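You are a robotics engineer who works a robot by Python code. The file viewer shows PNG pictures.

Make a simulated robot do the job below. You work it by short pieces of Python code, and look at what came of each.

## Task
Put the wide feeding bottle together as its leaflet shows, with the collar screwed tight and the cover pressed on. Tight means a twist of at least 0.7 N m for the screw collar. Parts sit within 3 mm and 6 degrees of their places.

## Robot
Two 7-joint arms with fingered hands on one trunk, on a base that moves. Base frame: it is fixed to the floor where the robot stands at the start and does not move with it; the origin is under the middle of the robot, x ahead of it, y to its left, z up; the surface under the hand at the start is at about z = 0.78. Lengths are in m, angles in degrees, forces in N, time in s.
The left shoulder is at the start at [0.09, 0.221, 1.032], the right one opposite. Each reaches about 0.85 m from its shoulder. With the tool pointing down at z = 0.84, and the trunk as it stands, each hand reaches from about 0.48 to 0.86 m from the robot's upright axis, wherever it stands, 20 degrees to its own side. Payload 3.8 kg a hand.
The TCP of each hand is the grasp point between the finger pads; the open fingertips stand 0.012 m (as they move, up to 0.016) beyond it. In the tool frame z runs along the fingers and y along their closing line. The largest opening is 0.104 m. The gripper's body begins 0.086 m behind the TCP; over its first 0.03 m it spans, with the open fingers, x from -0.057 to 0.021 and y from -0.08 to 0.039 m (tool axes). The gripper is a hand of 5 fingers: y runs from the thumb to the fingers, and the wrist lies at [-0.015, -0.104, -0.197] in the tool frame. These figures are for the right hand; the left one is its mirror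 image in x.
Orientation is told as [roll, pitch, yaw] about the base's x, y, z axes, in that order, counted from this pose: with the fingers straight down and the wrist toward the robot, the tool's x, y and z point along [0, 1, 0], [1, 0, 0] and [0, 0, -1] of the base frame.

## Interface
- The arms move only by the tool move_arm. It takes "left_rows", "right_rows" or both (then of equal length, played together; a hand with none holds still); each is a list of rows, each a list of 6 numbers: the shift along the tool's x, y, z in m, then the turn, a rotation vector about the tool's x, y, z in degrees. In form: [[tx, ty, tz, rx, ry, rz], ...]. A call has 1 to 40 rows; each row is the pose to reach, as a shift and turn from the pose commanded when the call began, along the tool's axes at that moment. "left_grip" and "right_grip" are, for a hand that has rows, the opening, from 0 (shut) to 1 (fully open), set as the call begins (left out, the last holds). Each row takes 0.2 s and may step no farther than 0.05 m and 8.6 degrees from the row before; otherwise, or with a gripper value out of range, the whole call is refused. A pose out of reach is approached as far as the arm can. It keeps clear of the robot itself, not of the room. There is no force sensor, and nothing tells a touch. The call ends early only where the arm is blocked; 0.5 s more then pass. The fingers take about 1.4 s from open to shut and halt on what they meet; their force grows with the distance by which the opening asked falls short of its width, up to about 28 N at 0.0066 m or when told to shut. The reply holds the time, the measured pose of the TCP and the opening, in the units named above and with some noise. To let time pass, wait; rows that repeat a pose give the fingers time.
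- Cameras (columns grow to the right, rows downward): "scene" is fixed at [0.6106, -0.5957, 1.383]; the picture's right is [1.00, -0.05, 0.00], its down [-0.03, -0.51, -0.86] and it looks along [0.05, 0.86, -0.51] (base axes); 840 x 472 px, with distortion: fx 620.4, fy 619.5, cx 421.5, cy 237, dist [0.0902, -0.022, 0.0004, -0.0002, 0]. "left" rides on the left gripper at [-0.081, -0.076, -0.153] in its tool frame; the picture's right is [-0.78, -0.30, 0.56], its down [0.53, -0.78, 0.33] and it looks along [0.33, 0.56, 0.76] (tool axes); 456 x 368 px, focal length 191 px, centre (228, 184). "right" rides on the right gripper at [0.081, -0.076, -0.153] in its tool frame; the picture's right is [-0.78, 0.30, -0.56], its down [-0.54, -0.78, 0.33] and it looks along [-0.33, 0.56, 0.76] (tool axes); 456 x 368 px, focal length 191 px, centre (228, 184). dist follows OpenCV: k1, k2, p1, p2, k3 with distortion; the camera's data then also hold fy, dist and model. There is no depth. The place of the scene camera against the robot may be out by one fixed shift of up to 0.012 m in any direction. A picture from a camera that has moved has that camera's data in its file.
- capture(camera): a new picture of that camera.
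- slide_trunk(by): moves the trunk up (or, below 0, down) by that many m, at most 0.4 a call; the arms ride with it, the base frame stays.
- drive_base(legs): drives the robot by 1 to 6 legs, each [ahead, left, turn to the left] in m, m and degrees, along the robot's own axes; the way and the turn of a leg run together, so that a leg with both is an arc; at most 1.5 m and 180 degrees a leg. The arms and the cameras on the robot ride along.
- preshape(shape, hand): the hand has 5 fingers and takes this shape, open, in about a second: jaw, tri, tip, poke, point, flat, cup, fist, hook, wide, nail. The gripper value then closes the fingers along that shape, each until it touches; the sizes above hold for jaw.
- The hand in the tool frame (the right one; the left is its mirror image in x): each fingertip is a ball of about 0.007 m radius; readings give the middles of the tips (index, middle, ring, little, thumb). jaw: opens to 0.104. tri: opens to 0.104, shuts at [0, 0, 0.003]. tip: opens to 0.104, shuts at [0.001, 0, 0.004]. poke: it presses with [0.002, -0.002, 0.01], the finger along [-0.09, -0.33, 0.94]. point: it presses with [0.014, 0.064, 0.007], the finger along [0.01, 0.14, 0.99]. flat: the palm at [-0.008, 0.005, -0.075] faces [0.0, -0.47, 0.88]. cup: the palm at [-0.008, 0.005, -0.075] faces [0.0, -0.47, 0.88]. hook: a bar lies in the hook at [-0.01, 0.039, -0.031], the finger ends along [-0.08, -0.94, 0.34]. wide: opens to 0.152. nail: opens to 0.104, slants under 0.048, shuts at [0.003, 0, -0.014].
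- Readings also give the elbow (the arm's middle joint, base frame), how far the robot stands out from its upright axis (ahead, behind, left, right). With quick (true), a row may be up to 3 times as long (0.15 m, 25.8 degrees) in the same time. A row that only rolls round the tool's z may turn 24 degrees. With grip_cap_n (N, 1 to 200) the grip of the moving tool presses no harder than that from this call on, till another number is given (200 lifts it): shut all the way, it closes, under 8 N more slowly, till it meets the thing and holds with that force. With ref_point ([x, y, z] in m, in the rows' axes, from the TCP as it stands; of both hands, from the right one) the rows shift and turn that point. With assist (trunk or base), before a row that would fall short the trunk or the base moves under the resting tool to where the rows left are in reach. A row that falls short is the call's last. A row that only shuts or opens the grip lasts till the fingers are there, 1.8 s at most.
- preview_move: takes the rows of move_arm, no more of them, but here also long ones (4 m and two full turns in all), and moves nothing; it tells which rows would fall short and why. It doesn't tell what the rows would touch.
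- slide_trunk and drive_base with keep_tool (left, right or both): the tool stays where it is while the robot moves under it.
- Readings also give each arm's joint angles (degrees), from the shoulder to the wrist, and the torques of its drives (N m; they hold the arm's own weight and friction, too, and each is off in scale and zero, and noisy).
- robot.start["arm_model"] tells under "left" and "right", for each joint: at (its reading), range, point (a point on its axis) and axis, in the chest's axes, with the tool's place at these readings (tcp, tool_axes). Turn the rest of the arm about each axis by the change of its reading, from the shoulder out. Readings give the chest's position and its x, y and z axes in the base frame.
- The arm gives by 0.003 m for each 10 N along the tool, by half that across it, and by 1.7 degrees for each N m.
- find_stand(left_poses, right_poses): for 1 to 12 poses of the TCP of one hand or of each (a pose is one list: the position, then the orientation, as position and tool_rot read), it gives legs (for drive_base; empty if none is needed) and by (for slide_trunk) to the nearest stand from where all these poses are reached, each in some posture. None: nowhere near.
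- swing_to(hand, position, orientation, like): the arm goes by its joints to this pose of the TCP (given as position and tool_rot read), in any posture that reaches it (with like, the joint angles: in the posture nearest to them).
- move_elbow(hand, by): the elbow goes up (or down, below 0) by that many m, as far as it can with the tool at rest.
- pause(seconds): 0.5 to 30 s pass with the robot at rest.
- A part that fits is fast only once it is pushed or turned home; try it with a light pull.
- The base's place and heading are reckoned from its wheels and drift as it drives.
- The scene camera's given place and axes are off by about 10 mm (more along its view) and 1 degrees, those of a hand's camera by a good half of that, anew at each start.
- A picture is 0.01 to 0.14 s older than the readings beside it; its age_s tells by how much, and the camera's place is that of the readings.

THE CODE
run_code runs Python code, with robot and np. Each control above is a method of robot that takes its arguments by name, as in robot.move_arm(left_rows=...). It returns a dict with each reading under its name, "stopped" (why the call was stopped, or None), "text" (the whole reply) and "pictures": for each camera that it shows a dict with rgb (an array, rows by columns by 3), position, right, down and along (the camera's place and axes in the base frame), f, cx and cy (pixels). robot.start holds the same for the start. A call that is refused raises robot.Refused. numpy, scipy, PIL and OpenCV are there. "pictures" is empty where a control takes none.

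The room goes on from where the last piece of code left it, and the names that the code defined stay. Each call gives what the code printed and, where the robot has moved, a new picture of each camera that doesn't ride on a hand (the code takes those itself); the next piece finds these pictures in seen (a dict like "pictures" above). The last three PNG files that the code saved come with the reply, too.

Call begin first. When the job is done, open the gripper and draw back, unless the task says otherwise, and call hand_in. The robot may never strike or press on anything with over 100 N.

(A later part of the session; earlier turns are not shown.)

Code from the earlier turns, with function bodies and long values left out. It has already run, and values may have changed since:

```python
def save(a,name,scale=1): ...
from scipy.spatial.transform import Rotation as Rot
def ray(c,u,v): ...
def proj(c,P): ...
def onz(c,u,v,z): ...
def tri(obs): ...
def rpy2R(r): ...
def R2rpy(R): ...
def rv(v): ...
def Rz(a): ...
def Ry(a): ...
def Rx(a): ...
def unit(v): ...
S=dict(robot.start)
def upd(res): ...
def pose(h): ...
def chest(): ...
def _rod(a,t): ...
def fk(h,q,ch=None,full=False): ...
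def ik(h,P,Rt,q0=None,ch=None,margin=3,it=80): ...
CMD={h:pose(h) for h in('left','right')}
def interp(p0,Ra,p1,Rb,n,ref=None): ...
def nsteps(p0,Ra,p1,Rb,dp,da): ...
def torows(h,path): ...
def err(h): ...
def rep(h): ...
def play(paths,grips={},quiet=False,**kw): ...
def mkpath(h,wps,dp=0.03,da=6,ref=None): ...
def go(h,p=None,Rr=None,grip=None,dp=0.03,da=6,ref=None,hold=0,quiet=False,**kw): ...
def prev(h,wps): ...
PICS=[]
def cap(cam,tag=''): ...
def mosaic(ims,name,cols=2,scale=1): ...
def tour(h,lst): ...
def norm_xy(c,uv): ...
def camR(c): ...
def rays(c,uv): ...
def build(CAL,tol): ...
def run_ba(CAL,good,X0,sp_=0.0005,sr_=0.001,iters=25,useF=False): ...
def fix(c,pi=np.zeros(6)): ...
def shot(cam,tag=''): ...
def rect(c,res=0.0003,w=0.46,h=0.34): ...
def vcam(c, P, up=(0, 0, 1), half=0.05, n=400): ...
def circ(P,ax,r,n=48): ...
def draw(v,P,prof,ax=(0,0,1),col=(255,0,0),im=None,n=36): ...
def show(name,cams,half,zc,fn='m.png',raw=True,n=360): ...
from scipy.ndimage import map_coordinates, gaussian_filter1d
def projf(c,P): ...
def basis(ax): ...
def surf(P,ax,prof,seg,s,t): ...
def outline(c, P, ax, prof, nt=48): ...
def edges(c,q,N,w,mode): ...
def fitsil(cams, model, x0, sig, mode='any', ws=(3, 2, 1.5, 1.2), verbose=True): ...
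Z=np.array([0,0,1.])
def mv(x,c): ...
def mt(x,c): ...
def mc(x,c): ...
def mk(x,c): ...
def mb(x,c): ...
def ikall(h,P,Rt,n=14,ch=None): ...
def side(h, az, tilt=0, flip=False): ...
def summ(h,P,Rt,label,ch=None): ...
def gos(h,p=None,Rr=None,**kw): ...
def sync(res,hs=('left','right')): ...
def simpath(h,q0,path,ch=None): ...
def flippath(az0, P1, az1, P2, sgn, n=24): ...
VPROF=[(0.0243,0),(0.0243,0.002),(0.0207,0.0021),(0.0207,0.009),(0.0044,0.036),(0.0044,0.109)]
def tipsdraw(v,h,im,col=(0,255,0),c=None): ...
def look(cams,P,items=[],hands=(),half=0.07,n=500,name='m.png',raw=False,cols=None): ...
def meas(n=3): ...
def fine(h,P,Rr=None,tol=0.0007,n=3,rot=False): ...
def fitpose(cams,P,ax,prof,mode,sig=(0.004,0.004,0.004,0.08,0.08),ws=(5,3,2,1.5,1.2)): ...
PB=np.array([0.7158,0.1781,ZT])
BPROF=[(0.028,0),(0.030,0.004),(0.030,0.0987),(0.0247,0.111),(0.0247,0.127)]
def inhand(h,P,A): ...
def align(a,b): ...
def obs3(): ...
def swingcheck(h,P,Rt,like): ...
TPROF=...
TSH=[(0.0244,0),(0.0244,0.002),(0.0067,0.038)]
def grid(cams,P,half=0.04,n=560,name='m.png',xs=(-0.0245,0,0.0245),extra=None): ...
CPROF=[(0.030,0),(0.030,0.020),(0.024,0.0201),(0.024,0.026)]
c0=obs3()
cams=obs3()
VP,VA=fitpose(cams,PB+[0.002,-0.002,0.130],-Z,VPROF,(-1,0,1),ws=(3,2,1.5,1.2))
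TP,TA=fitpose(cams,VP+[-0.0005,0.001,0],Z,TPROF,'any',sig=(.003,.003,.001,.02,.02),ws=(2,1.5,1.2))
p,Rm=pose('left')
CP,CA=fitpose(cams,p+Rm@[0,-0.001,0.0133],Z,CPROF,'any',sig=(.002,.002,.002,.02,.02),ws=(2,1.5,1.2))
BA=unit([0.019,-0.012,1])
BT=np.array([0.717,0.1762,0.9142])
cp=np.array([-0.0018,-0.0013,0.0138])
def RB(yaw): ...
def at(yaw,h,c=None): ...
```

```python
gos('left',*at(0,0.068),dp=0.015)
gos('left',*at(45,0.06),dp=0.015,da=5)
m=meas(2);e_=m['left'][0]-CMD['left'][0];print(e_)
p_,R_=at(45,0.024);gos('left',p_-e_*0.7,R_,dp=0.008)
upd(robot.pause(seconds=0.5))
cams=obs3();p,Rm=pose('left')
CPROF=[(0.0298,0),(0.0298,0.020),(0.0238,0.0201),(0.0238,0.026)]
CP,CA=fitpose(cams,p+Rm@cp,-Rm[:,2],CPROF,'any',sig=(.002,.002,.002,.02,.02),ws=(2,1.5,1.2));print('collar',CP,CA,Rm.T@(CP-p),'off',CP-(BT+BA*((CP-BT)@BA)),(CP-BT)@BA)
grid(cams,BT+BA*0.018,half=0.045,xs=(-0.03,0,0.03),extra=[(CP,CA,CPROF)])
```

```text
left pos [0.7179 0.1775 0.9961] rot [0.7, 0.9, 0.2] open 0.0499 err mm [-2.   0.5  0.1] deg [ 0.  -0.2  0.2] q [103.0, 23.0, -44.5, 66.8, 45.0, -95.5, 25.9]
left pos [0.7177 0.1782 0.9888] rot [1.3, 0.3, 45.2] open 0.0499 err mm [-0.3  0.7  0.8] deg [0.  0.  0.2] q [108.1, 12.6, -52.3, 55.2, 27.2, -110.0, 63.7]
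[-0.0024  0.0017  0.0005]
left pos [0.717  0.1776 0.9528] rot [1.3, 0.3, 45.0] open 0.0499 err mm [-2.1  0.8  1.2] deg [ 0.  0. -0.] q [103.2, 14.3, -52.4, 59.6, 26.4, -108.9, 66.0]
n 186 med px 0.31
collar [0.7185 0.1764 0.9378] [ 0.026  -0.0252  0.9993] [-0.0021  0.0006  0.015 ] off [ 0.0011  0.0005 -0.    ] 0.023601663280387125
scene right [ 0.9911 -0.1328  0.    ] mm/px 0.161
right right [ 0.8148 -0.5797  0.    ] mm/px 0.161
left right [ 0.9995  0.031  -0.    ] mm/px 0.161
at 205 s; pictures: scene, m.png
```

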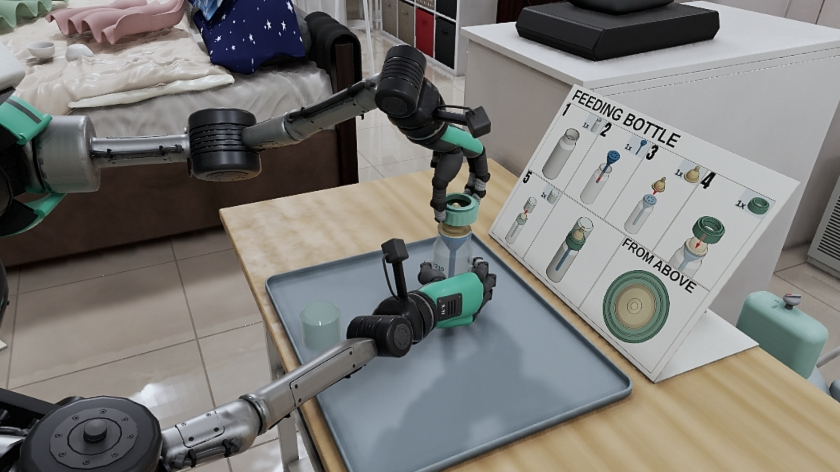

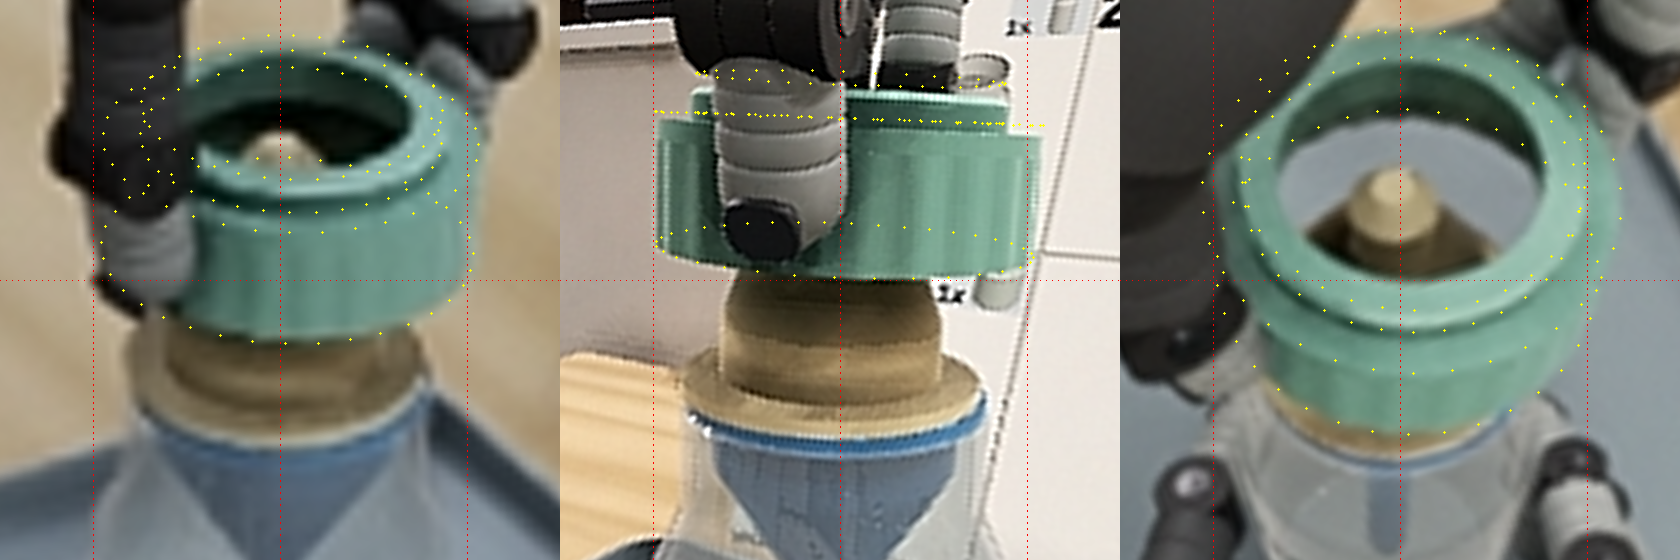

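```python
go('left',CMD['left'][0]+[-0.0016,0,0]-BA*0.017,None,dp=0.004)
upd(robot.pause(seconds=0.5))
CPROF=[(0.0298,0),(0.0298,0.0192),(0.0238,0.0193),(0.0238,0.0245)]
def collar(cams,guess=None,sig=(.002,.002,.002,.02,.02)):
    p,Rm=pose('left');g=p+Rm@cp if guess is None else guess
    CP,CA=fitpose(cams,g,BA,CPROF,'any',sig=sig,ws=(2,1.5,1.2));h=(CP-BT)@BA
    print('collar',CP,CA,'in tool',Rm.T@(CP-p),'off mm',np.round((CP-BT-BA*h)*1000,1),'h mm',round(h*1000,1));return CP,CA
cams=obs3();CP,CA=collar(cams)
grid(cams,BT+BA*0.008,half=0.045,xs=(-0.03,0,0.03))
```

```text
left pos [0.7149 0.1768 0.9355] rot [1.3, 0.3, 45.0] open 0.0499 err mm [-2.3 -0.2  0.8] deg [ 0.  0. -0.] q [100.8, 15.2, -52.4, 62.1, 25.9, -108.7, 67.3]
n 130 med px 0.39
collar [0.7162 0.1757 0.9212] [ 0.0405 -0.0504  0.9979] in tool [-0.0021  0.0001  0.0144] off mm [-0.9 -0.4  0. ] h mm 7.0
scene right [ 0.9912 -0.1326  0.    ] mm/px 0.161
right right [ 0.8157 -0.5785  0.    ] mm/px 0.161
left right [ 0.9996  0.0272 -0.    ] mm/px 0.161
at 207 s; pictures: scene, m.png
```

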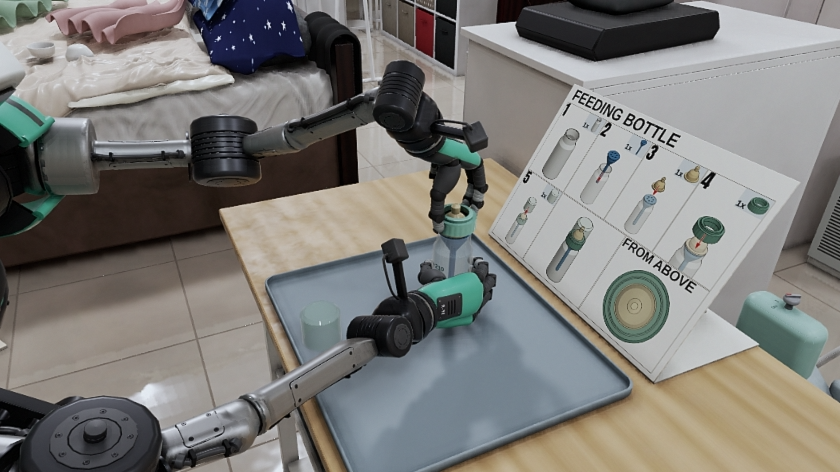

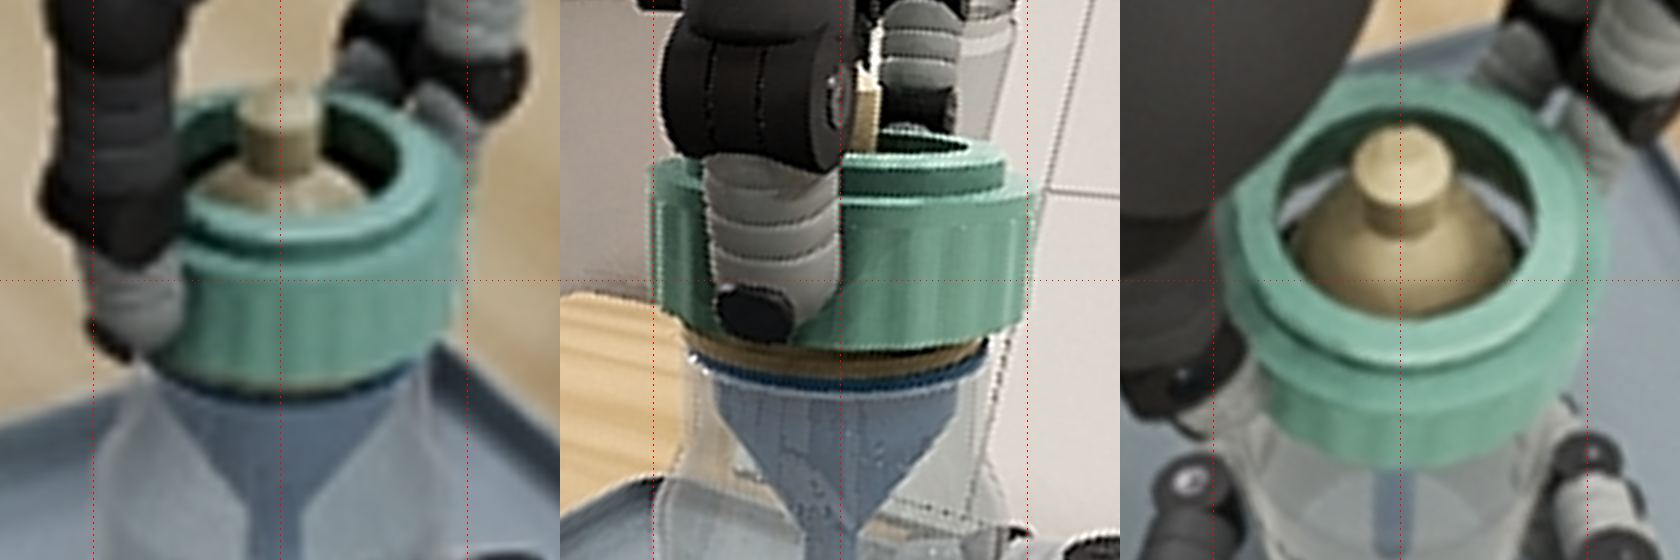

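```python
def rd(n=2):
    A=[]
    for i in range(n):
        upd(robot.pause(seconds=0.5));A.append({k:np.array(S[k],float) for k in S if k.endswith(('torques','position','opening','joint angles')) and k[0] in 'lr'}|{h+'_R':pose(h)[1] for h in CMD})
    o={k:np.mean([a[k] for a in A],0) for k in A[0]}
    for h in CMD: o[h+'_R']=Rot.from_matrix([a[h+'_R'] for a in A]).mean().as_matrix()
    return o
def line(o,lab=''):
    s=lab
    for h in('left','right'):
        e=(o[h+'_position']-CMD[h][0])*1000;r=Rot.from_matrix(o[h+'_R']@CMD[h][1].T).as_rotvec(degrees=True)
        s+=f" | {h[0]} z{o[h+'_position'][2]:.4f} e{np.round(e,1)} r{np.round(r,1)} T{np.round(o[h+'_joint torques'],2)}"
    print(s)
np.set_printoptions(linewidth=200)
o0=rd(3);line(o0,'start');ez0=o0['left_position'][2]-CMD['left'][0][2]
for k in range(6):
    go('left',CMD['left'][0]-BA*0.003,None,dp=0.0015,quiet=True)
    o=rd(2);line(o,f'{k}')
    if o['left_position'][2]-CMD['left'][0][2]-ez0>0.0025: break
cams=obs3();CP,CA=collar(cams)
grid(cams,BT+BA*0.0,half=0.045,xs=(-0.03,0,0.03))
```

```text
start | l z0.9358 e[-2.3 -0.1  1.1] r[ 0.  0. -0.] T[18.07 -0.95  6.33  3.92 -0.69  0.36  0.33] | r z0.8494 e[-1.3  1.5  1.4] r[-0.5  0.   0.4] T[18.11 -0.15  6.95  1.2   0.06 -0.79 -0.13]
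0 | l z0.9330 e[-2.  -0.4  1.3] r[ 0.  0. -0.] T[18.12 -1.05  6.42  3.88 -0.72  0.36  0.32] | r z0.8494 e[-1.3  1.5  1.4] r[-0.5  0.   0.4] T[18.1  -0.25  6.82  1.4   0.04 -0.8  -0.12]
1 | l z0.9297 e[-2.9  0.9  1.1] r[ 0.  0. -0.] T[18.08 -0.96  6.44  4.05 -0.69  0.36  0.32] | r z0.8494 e[-1.3  1.5  1.4] r[-0.5  0.   0.4] T[17.98 -0.2   6.95  1.5   0.09 -0.76 -0.14]
2 | l z0.9260 e[-2.1  1.1  0.3] r[ 0.  0. -0.] T[18.15 -0.92  6.36  3.82 -0.7   0.35  0.34] | r z0.8494 e[-1.3  1.5  1.4] r[-0.5  0.   0.4] T[17.93 -0.45  6.74  1.34  0.05 -0.82 -0.14]
3 | l z0.9242 e[-0.4  0.5  1.5] r[ 0.  0. -0.] T[18.26 -0.73  6.46  3.82 -0.75  0.42  0.32] | r z0.8492 e[-1.3  1.5  1.2] r[-0.4  0.1  0.4] T[18.54 -0.38  7.34  1.6   0.02 -0.99 -0.14]
4 | l z0.9229 e[-0.9  1.7  3.2] r[-0.1  0.2 -0.1] T[17.32 -0.29  6.15  3.28 -0.83  0.52  0.38] | r z0.8491 e[-1.4  1.6  1.1] r[-0.4  0.1  0.4] T[18.9  -0.93  6.98  1.81  0.09 -1.23 -0.14]
5 | l z0.9218 e[-1.3  0.2  5.1] r[-0.1 -0.2  0.1] T[14.87 -0.84  5.34  2.72 -0.3   0.46  0.38] | r z0.8483 e[-2.9  0.7  0.3] r[-0.4  0.   0.4] T[18.92 -1.58  7.3   2.88  0.1  -1.25 -0.16]
n 145 med px 0.28
collar [0.7167 0.1763 0.9069] [ 0.0094 -0.0389  0.9992] in tool [-0.0019  0.0001  0.0149] off mm [-0.2  0.   0. ] h mm -7.3
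scene right [ 0.9912 -0.1323  0.    ] mm/px 0.161
right right [ 0.8168 -0.5769  0.    ] mm/px 0.161
left right [ 0.9999  0.0172 -0.    ] mm/px 0.161
at 219 s; pictures: scene, m.png
```

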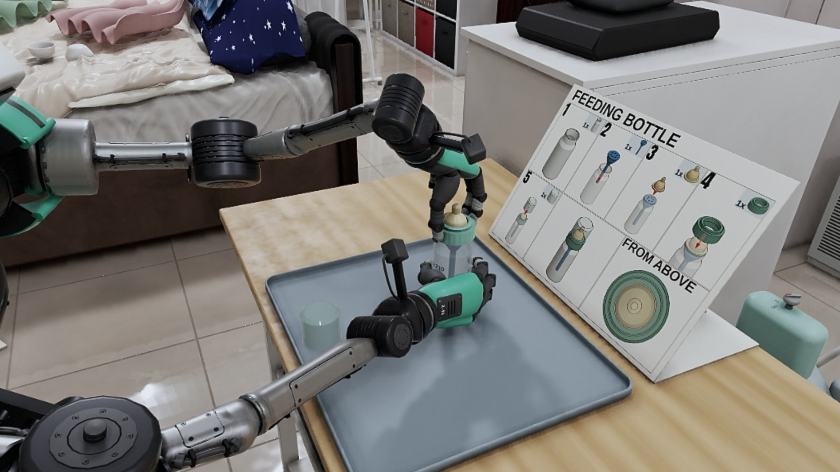

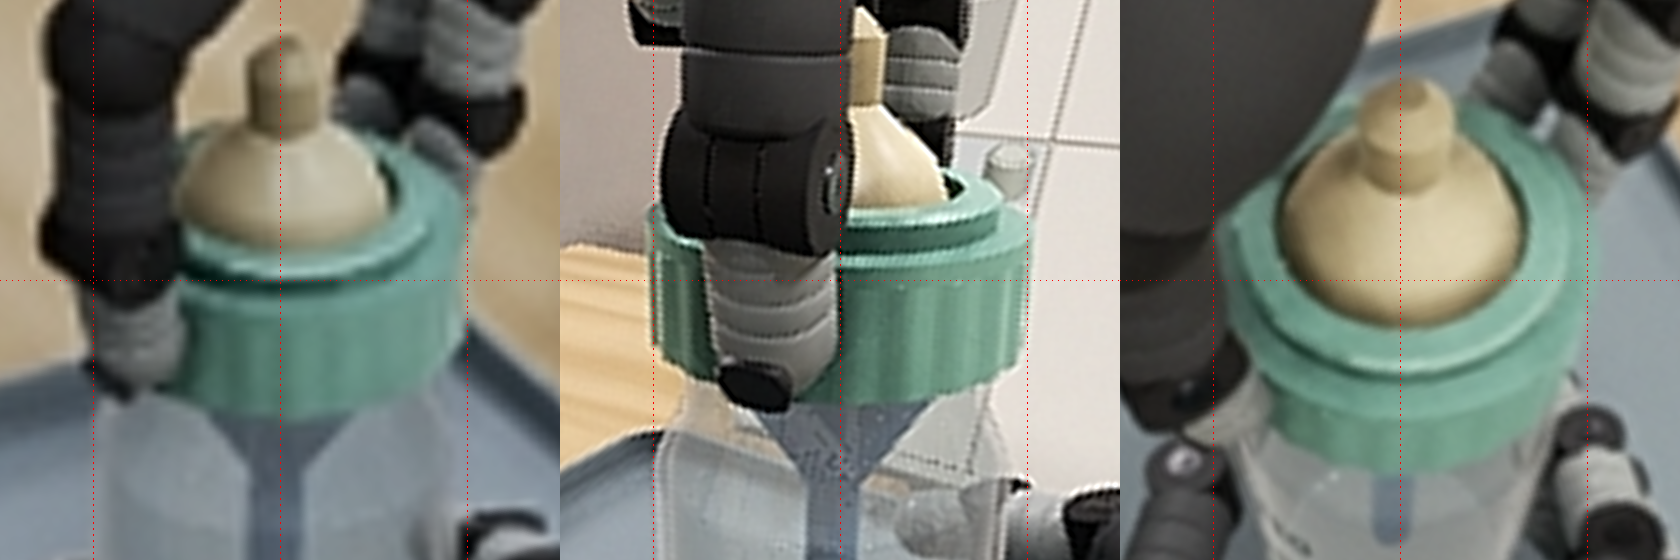

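```python
cp=np.array([-0.0018,-0.0002,0.015])
BT=np.array([0.7167,0.1762,0.9142])
def hcmd(): return (CMD['left'][0]+CMD['left'][1]@cp-BT)@BA
print('h cmd',hcmd())
LOG=[]
def turn(y0,y1,h0,h1,step=4):
    n=max(1,int(np.ceil(abs(y1-y0)/step)))
    path=[at(y0+(y1-y0)*i/n,h0+(h1-h0)*i/n) for i in range(1,n+1)]
    return play({'left':path},quiet=True)
play({'left':[CMD['left']]*3},{'left':0.3},grip_cap_n=20,quiet=True)
h=-0.0115;y=45;ims=[]
for y1 in(25,5,-15,-35,-55):
    res=turn(y,y1,h,h-0.0002);y=y1;h-=0.0002
    o=rd(2);line(o,f'{y}');LOG.append((y,h,o))
    ims.append(vcam(shot('right'),BT-BA*0.012,half=0.06,n=360)['rgb']);ims.append(vcam(shot('scene'),BT-BA*0.012,half=0.06,n=360)['rgb'])
    rz=Rot.from_matrix(o['left_R']@CMD['left'][1].T).as_rotvec(degrees=True)[2]
    if res['stopped'] or rz>1.2: break
mosaic(ims[::2]+ims[1::2],'m.png',len(ims)//2);print(S['left_opening'],S['left_fingertips'])
```

```text
h cmd -0.012552748438669447
25 | l z0.9210 e[-1.9 -0.2  3.4] r[ 0.1 -0.4  0.1] T[15.64 -1.    6.3   3.34 -0.13  0.14  0.22] | r z0.8482 e[-2.6  0.8  0.2] r[-0.4 -0.2  0.3] T[18.72  0.22  8.    0.52  0.16 -0.84 -0.01]
5 | l z0.9206 e[-0.6 -1.3  3.3] r[-0.4 -0.3  0.1] T[15.41 -0.44  6.48  3.41 -0.15  0.16  0.24] | r z0.8483 e[-2.5  1.2  0.3] r[-0.5 -0.2  0.3] T[19.33  0.58  7.46  1.18  0.24 -1.02  0.01]
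-15 | l z0.9205 e[-0.3  0.5  3.4] r[-0.3 -0.3  0.1] T[15.3  -0.01  6.24  3.45  0.02  0.15  0.24] | r z0.8485 e[-2.6  1.4  0.5] r[-0.5 -0.3  0.3] T[19.38  0.26  8.14  0.78  0.31 -0.96  0.06]
-35 | l z0.9212 e[-1.5  0.4  4.3] r[-0.2 -0.4  0.3] T[16.04 -0.19  6.04  3.61  0.12  0.11  0.26] | r z0.8485 e[-2.5  1.5  0.5] r[-0.5 -0.3  0.3] T[19.45  0.9   8.5   0.36  0.31 -1.08  0.13]
-55 | l z0.9190 e[-0.1 -0.8  2.3] r[-0.2 -0.2  0.1] T[16.38 -0.1   4.9   4.23  0.26  0.06  0.28] | r z0.8483 e[-2.4  1.4  0.3] r[-0.5 -0.3  0.3] T[20.    0.34  7.88  0.96  0.34 -1.2   0.1 ]
0.0477 [[-0.0097, 0.0318, 0.0048], [0.0085, 0.0302, 0.0046], [0.0253, -0.0052, -0.0658], [0.0364, -0.0053, -0.0699], [-0.0004, -0.0354, 0.0032]]
at 232 s; pictures: scene, m.png
```

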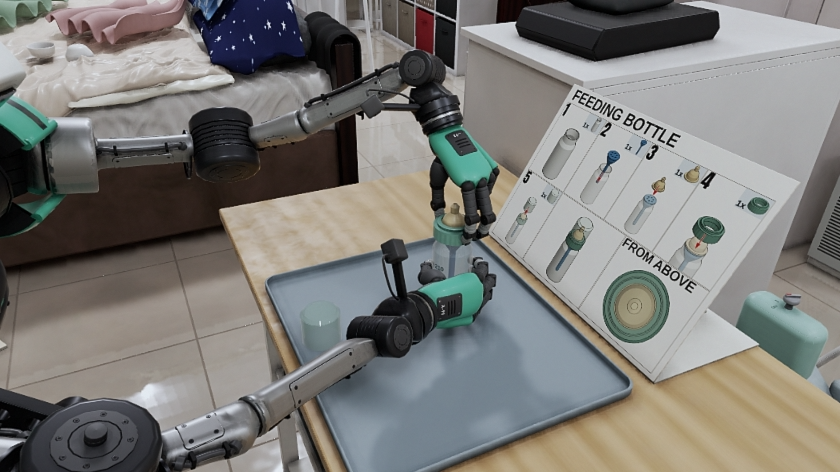

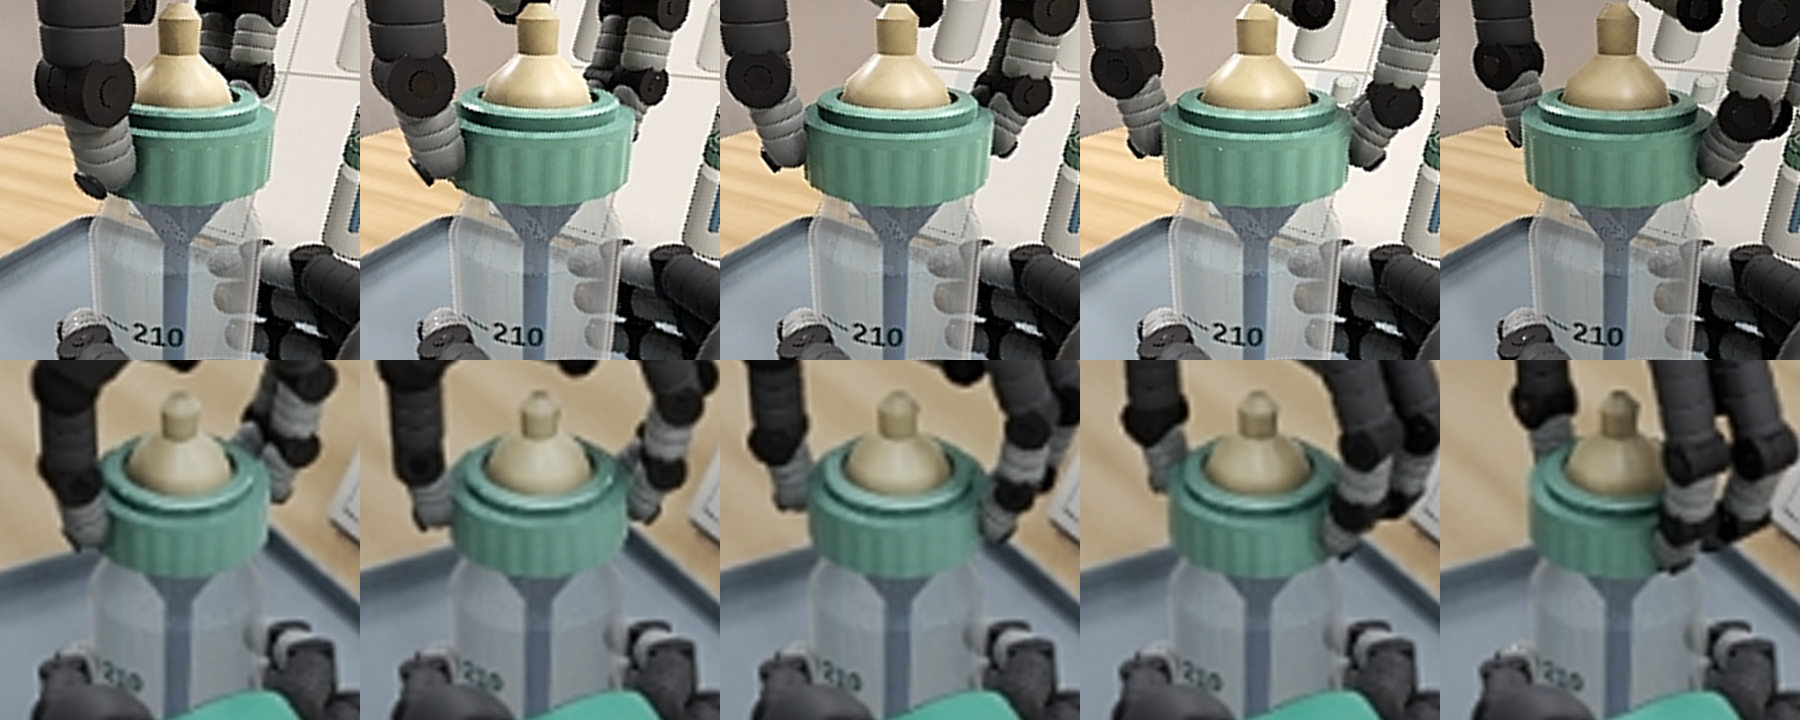

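```python
cp=np.array([-0.001,-0.001,0.015])
BASE=[]
def back(y0,y1,h0,h1,base=False):
    turn(y0,y0,h0,h1+0.001)   # take the pressure off
    play({'left':[CMD['left']]},{'left':0.76},quiet=True)
    ys=np.linspace(y0,y1,6)
    for a,b in zip(ys[:-1],ys[1:]):
        turn(a,b,h1,h1,step=7)
        if base: BASE.append((b,rd(1)))
def grab(F):
    play({'left':[CMD['left']]},{'left':0.3},grip_cap_n=6,quiet=True)
    play({'left':[CMD['left']]*4},{'left':0.3},grip_cap_n=F,quiet=True)
    print('grip',S['left_opening'],S['left_fingertips'][:2],S['left_fingertips'][4])
def stroke(y,ys,h,dh,lim=1.0):
    ims=[]
    for y1 in ys:
        res=turn(y,y1,h,h-dh*abs(y1-y));h-=dh*abs(y1-y);y=y1
        o=rd(2);line(o,f'{y}');LOG.append((y,h,o))
        ims.append(vcam(shot('right'),BT-BA*0.012,half=0.06,n=360)['rgb']);ims.append(vcam(shot('scene'),BT-BA*0.012,half=0.06,n=360)['rgb'])
        rz=Rot.from_matrix(o['left_R']@CMD['left'][1].T).as_rotvec(degrees=True)[2]
        if res['stopped'] or rz>lim: break
    mosaic(ims[::2]+ims[1::2],'m.png',len(ims)//2);print(S['left_opening'],S['left_fingertips'])
    return y,h
back(y,50,h,-0.0095,base=True);y=50;h=-0.0095
for b,o in BASE: print(b,o['left_joint torques'],o['right_joint torques'])
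line(rd(2),'open')
cams=obs3();CP,CA=collar(cams,BT-BA*0.0085)
grab(22);line(rd(2),'held')
y,h=stroke(y,[30,10,-10,-30,-50,-62],h-0.001,0.001/100)
```

```text
-34.0 [17.34 -0.37  7.21  4.28  0.14  0.88  0.26] [17.36 -0.15  6.18  1.68  0.12 -0.57 -0.13]
-13.0 [17.4  -0.7   7.61  3.94 -0.21  0.77  0.29] [17.87 -0.15  6.35  1.11  0.14 -0.53 -0.17]
8.0 [17.28 -0.42  7.62  3.85 -0.47  0.67  0.31] [17.25 -0.29  6.25  1.29  0.03 -0.6  -0.08]
29.0 [17.26 -0.56  7.08  3.85 -0.64  0.5   0.3 ] [17.69  0.37  6.63  0.84  0.1  -0.62 -0.23]
50.0 [18.07 -0.66  6.25  4.02 -0.71  0.28  0.34] [17.5   0.24  6.39  1.17  0.07 -0.57 -0.21]
open | l z0.9221 e[-2.1 -0.2  2.4] r[-0.2 -0.1  0.2] T[18.17 -0.8   6.21  3.96 -0.72  0.31  0.34] | r z0.8498 e[-3.5  0.7  1.8] r[-0.4  0.   0.4] T[17.28 -0.1   6.6   0.66  0.02 -0.62 -0.16]
n 163 med px 0.32
collar [0.7159 0.1752 0.9065] [ 0.0331 -0.0098  0.9994] in tool [-0.0027 -0.0008  0.0155] off mm [-0.7 -1.1 -0. ] h mm -7.7
grip 0.0479 [[-0.0098, 0.0315, 0.0038], [0.0086, 0.0306, 0.0047]] [0.0003, -0.0344, 0.0029]
held | l z0.9219 e[-2.  -0.2  2.2] r[-0.2 -0.1  0.2] T[18.4  -0.78  6.37  3.77 -0.82  0.28  0.3 ] | r z0.8496 e[-3.3  0.7  1.6] r[-0.4 -0.1  0.4] T[17.82  0.15  6.84  0.96  0.12 -0.68 -0.16]
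30 | l z0.9205 e[-1.1  0.6  2. ] r[-0.2 -0.3 -0. ] T[15.79  0.    6.17  3.14 -0.5   0.11  0.2 ] | r z0.8495 e[-3.2  1.   1.5] r[-0.5 -0.3  0.3] T[18.42  0.29  7.45  0.55  0.14 -0.8  -0.03]
10 | l z0.9200 e[-0.2 -0.   1.7] r[ 0.1 -0.3  0.4] T[15.4   0.49  6.49  3.09 -0.42  0.07  0.16] | r z0.8481 e[-1.6  2.3  0.1] r[-0.5 -0.4  0.3] T[18.73  1.04  7.64  0.48  0.29 -0.82  0.04]
-10 | l z0.9205 e[-0.  -0.3  2.4] r[-0.1 -0.4  0.1] T[16.55  0.27  7.04  3.38 -0.4   0.43  0.2 ] | r z0.8481 e[-1.5  2.3  0.1] r[-0.5 -0.3  0.3] T[18.61  0.7   7.15  0.75  0.29 -0.84  0.02]
-30 | l z0.9205 e[-1.2 -1.5  2.6] r[-0.2 -0.4 -0. ] T[16.01 -0.09  6.18  3.9   0.06  0.36  0.24] | r z0.8482 e[-1.5  1.9  0.2] r[-0.5 -0.4  0.3] T[18.46  0.66  7.5   1.18  0.26 -0.82  0.04]
-50 | l z0.9194 e[-0.9 -1.4  1.7] r[-0.2 -0.1  0.2] T[16.3  -0.24  5.28  4.13  0.22  0.33  0.25] | r z0.8482 e[-1.5  1.9  0.2] r[-0.5 -0.3  0.3] T[18.24  0.04  7.29  1.55  0.2  -0.9  -0.02]
-62 | l z0.9207 e[-1.2 -1.3  3.2] r[-0.2 -0.1  0.1] T[16.73 -0.03  4.46  4.42  0.23 -0.06  0.29] | r z0.8482 e[-1.6  2.1  0.2] r[-0.5 -0.4  0.3] T[19.03  0.64  7.3   0.34  0.35 -0.87  0.06]
0.0471 [[-0.008, 0.0317, 0.0039], [0.0086, 0.0306, 0.0047], [0.0242, -0.0032, -0.065], [0.0363, -0.0047, -0.0699], [0.0009, -0.0349, 0.0024]]
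at 260 s; pictures: scene
```

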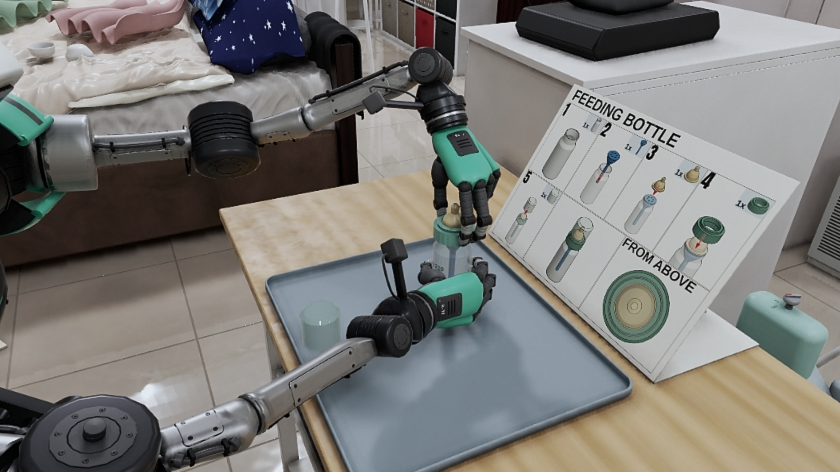

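```python
RP=[c for c in PICS if c['cam']=='right']
ref=fix(RP[-1])
def crop(c):
    d=dict(ref);d['rgb']=c['rgb'];return vcam(d,BT+BA*0.005,half=0.045,n=450)['rgb']
sel=[RP[-13],RP[-11],RP[-9],RP[-8],RP[-5],RP[-3],RP[-2],RP[-1]]
ims=[crop(c) for c in sel]
for im in ims: im[::25,::5]=(255,0,0)
mosaic(ims,'cmp.png',4)
def marks(c):
    im=crop(c).astype(float);col=im[:,200:250].mean(1);g=col[:,1]-(col[:,0]+col[:,2])/2
    gs=gaussian_filter1d(g,2,order=1);b=270+np.argmin(gs[270:400])
    rb=gaussian_filter1d(col[:,0]-col[:,1],2,order=1);t=120+np.argmin(rb[120:230])
    return t,b
print([marks(c) for c in RP[-13:]])
```

```text
[(np.int64(190), np.int64(344)), (np.int64(192), np.int64(348)), (np.int64(192), np.int64(348)), (np.int64(193), np.int64(349)), (np.int64(194), np.int64(350)), (np.int64(194), np.int64(350)), (np.int64(189), np.int64(354)), (np.int64(196), np.int64(352)), (np.int64(198), np.int64(353)), (np.int64(198), np.int64(353)), (np.int64(202), np.int64(357)), (np.int64(202), np.int64(357)), (np.int64(203), np.int64(359))]
at 260 s; pictures: cmp.png
```

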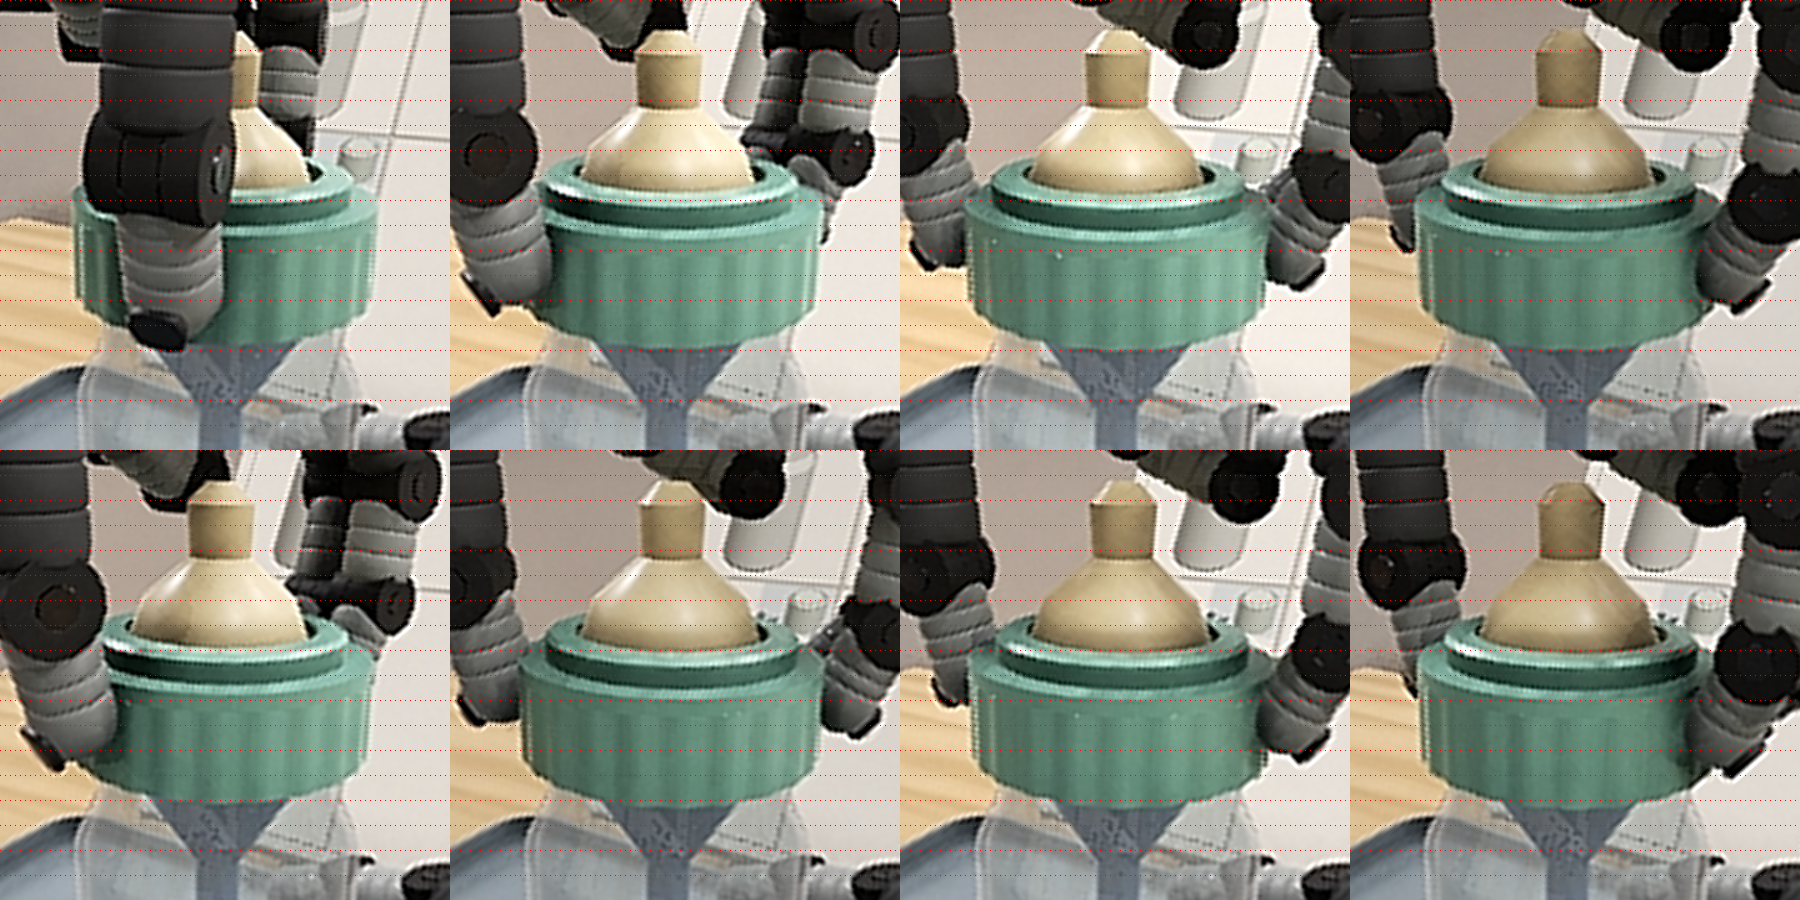

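```python
back(y,50,h,-0.0115);y=50;h=-0.0115
line(rd(2),'open')
grab(28);line(rd(2),'held')
y,h=stroke(y,[35,20,5,-10,-25,-40,-55],h-0.0005,0.0011/100,lim=0.9)
print([marks(c) for c in [c for c in PICS if c['cam']=='right'][-7:]])
import shutil;shutil.copy('m.png','s3.png')
```

```text
open | l z0.9190 e[0.3 1.4 1.3] r[ 0.1 -0.2  0.1] T[18.1  -0.55  6.29  3.87 -0.72  0.3   0.32] | r z0.8471 e[-2.9  0.6 -0.9] r[-0.4 -0.1  0.4] T[17.94 -0.22  6.71  1.25  0.15 -0.62 -0.15]
grip 0.0442 [[-0.0102, 0.0307, 0.0037], [0.0101, 0.0304, 0.0039]] [0.0007, -0.0346, 0.0026]
held | l z0.9189 e[0.1 1.1 1.2] r[-0.2 -0.1  0. ] T[18.23  0.12  6.18  3.27 -1.19  0.48  0.4 ] | r z0.8481 e[-2.7  1.4  0.1] r[-0.4  0.   0.4] T[17.18 -0.84  6.51  1.46  0.1  -0.76 -0.16]
35 | l z0.9183 e[-0.1 -0.9  1.3] r[-0.   0.1  0.1] T[17.39 -0.73  6.66  3.25 -0.83  0.56  0.3 ] | r z0.8492 e[-1.9  1.6  1.2] r[-0.5  0.   0.2] T[17.99 -1.06  7.02  2.1   0.05 -0.98 -0.15]
20 | l z0.9182 e[-0.5 -1.1  1.3] r[ 0.2 -0.   0.3] T[17.23 -0.55  7.24  3.87 -0.44  0.34  0.26] | r z0.8493 e[-2.   1.5  1.3] r[-0.4 -0.1  0.2] T[18.26 -0.22  7.11  1.45  0.15 -0.8  -0.15]
5 | l z0.9192 e[-0.1  0.8  2.5] r[ 0.  -0.1  0.2] T[16.75 -0.09  7.11  3.52 -0.51  0.48  0.24] | r z0.8492 e[-1.9  1.7  1.2] r[-0.5 -0.1  0.2] T[18.74  0.88  7.2   0.96  0.14 -0.92 -0.02]
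-10 | l z0.9181 e[-0.8 -0.   1.6] r[ 0.  -0.4  0.2] T[16.44 -0.28  7.26  3.91  0.06  0.32  0.26] | r z0.8494 e[-1.9  1.4  1.4] r[-0.5 -0.2  0.3] T[18.01  0.46  7.19  0.34  0.2  -0.6  -0.01]
-25 | l z0.9179 e[ 0.6 -1.2  1.5] r[-0.  -0.2  0.2] T[18.04  0.18  7.7   4.37 -0.01  0.68  0.28] | r z0.8482 e[-2.2  1.   0.2] r[-0.6 -0.2  0.3] T[18.45  0.71  7.    0.47  0.24 -0.73 -0.04]
-40 | l z0.9176 e[ 0.3 -0.8  1.4] r[-0.2 -0.3  0.1] T[18.05  0.22  7.06  4.76  0.34  0.28  0.28] | r z0.8480 e[-2.5  1.3  0. ] r[-0.6 -0.3  0.3] T[18.46  0.87  7.3   0.31  0.35 -0.67  0.11]
-55 | l z0.9173 e[-0.8 -1.1  1.3] r[-0.1 -0.3  0.3] T[17.96  0.13  5.96  4.81  0.44  0.    0.29] | r z0.8479 e[-2.6  1.4 -0.1] r[-0.4 -0.3  0.4] T[18.8   1.31  7.32  0.28  0.32 -0.7   0.1 ]
0.0436 [[-0.0102, 0.0307, 0.0037], [0.0087, 0.0301, 0.0044], [0.0241, -0.0056, -0.0649], [0.0368, -0.0054, -0.0694], [-0.0003, -0.0349, 0.0031]]
[(np.int64(202), np.int64(358)), (np.int64(205), np.int64(362)), (np.int64(206), np.int64(362)), (np.int64(210), np.int64(368)), (np.int64(208), np.int64(366)), (np.int64(209), np.int64(366)), (np.int64(210), np.int64(366))]
at 288 s; pictures: scene
```

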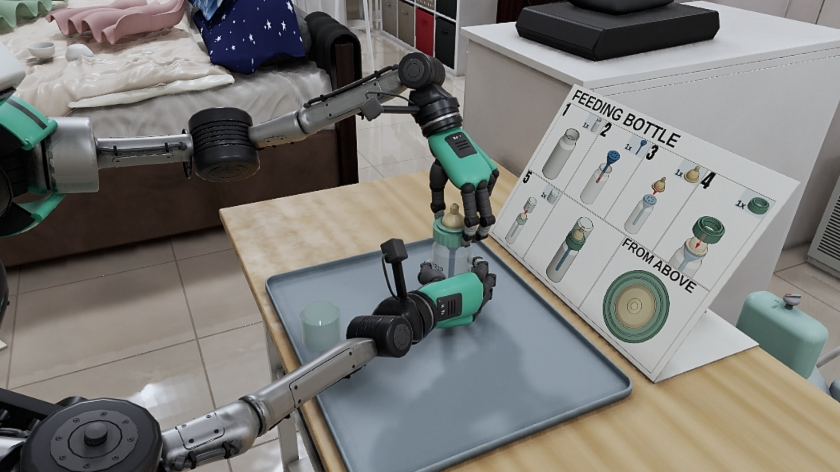

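```python
def stroke(y,ys,h,dh,lim=1.0):
    ims=[]
    for y1 in ys:
        res=turn(y,y1,h,h-dh*abs(y1-y));h-=dh*abs(y1-y);y=y1
        o=rd(2);line(o,f'{y}');LOG.append((y,h,o))
        c=shot('right');ims.append(vcam(c,BT-BA*0.018,half=0.065,n=440)['rgb']);print('   marks',[int(a) for a in marks(c)])
        rz=Rot.from_matrix(o['left_R']@CMD['left'][1].T).as_rotvec(degrees=True)[2]
        if res['stopped'] or rz>lim: break
    mosaic(ims[-8:],'m.png',4);print(S['left_opening'],S['left_fingertips'])
    return y,h
back(y,50,h,-0.0125);y=50;h=-0.0125
line(rd(2),'open')
grab(28);line(rd(2),'held')
y,h=stroke(y,[38,26,14,2,-10,-22,-34,-46,-58],h-0.0005,0.0011/100,lim=0.8)
```

```text
open | l z0.9177 e[-0.3 -1.6  1. ] r[-0.1 -0.1  0.1] T[18.04 -0.53  6.37  3.78 -0.7   0.3   0.32] | r z0.8486 e[-2.6  1.1  0.6] r[-0.3  0.   0.2] T[17.34  0.36  6.52  1.08  0.04 -0.63 -0.16]
grip 0.0449 [[-0.0087, 0.0322, 0.0043], [0.0102, 0.0306, 0.003]] [0.0, -0.0349, 0.0027]
held | l z0.9176 e[-0.3 -1.9  0.9] r[-0.4 -0.1  0.1] T[18.15  0.07  6.42  3.4  -1.08  0.38  0.3 ] | r z0.8498 e[-2.3  1.1  1.8] r[-0.4 -0.   0.1] T[17.92 -0.24  6.56  1.5   0.09 -0.76 -0.15]
38 | l z0.9177 e[-1.6  0.6  1.6] r[-0.3  0.1  0.4] T[17.5   0.11  6.75  2.95 -1.08  0.32  0.26] | r z0.8497 e[-2.4  1.4  1.7] r[-0.4 -0.1  0.1] T[18.47  0.62  6.58  1.14  0.18 -0.84 -0.1 ]
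   marks [209, 365]
26 | l z0.9174 e[-1.   0.3  1.5] r[-0.3  0.1  0.2] T[16.98  0.8   7.04  2.56 -1.08  0.4   0.26] | r z0.8495 e[-2.3  1.3  1.5] r[-0.3 -0.3  0.2] T[17.99  0.43  6.44  1.19  0.24 -0.84 -0.03]
   marks [208, 364]
14 | l z0.9172 e[-1.   0.7  1.4] r[-0.1 -0.1  0.2] T[15.66  0.6   6.7   2.92 -0.74  0.53  0.26] | r z0.8496 e[-2.4  1.1  1.6] r[-0.3 -0.3  0.2] T[18.34  0.14  6.48  1.7   0.26 -0.83 -0.06]
   marks [209, 365]
2 | l z0.9169 e[-1.4 -0.2  1.2] r[-0.1 -0.4  0.2] T[15.41  0.28  6.58  2.9  -0.47  0.36  0.22] | r z0.8495 e[-2.5  1.1  1.5] r[-0.3 -0.3  0.2] T[18.16 -0.22  7.21  1.52  0.24 -0.94  0.01]
   marks [211, 366]
-10 | l z0.9168 e[-1.4  0.1  1.3] r[-0.4 -0.3  0.2] T[16.82  0.4   7.42  3.32 -0.43  0.41  0.25] | r z0.8495 e[-2.6  1.3  1.5] r[-0.3 -0.6  0.4] T[18.4   0.44  6.96  0.77  0.27 -0.72  0.  ]
   marks [211, 366]
-22 | l z0.9178 e[0.9 0.7 2.4] r[ 0.1 -0.1  0.4] T[16.81  0.76  7.26  3.67 -0.16  0.44  0.24] | r z0.8495 e[-2.4  1.1  1.5] r[-0.3 -0.4  0.2] T[18.47  0.77  6.94  0.4   0.24 -0.67 -0.  ]
   marks [212, 368]
-34 | l z0.9156 e[-1.8  1.   0.3] r[-0.2 -0.3  0.1] T[16.84  0.72  6.86  3.98  0.12  0.13  0.24] | r z0.8494 e[-2.7  1.3  1.4] r[-0.3 -0.5  0.2] T[18.53  1.32  7.    0.48  0.36 -0.7   0.11]
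   marks [213, 369]
-46 | l z0.9160 e[-0.2 -1.   0.9] r[-0.  -0.3  0.1] T[17.13  1.12  6.3   4.04  0.02  0.36  0.32] | r z0.8489 e[-3.3  2.1  0.9] r[-0.3 -0.4  0.4] T[18.49  0.94  6.75  0.74  0.34 -0.75  0.08]
   marks [213, 368]
-58 | l z0.9160 e[ 0.5 -0.9  1. ] r[-0.3 -0.4  0.2] T[17.9   0.1   5.73  4.6   0.38  0.15  0.29] | r z0.8490 e[-2.9  2.1  1. ] r[-0.4 -0.4  0.3] T[18.71  1.03  7.3   0.2   0.35 -0.72  0.06]
   marks [214, 370]
0.0441 [[-0.009, 0.0313, 0.004], [0.0091, 0.0305, 0.0043], [0.025, -0.0052, -0.0654], [0.037, -0.0066, -0.07], [-0.001, -0.0339, 0.0033]]
at 318 s; pictures: scene, m.png
```

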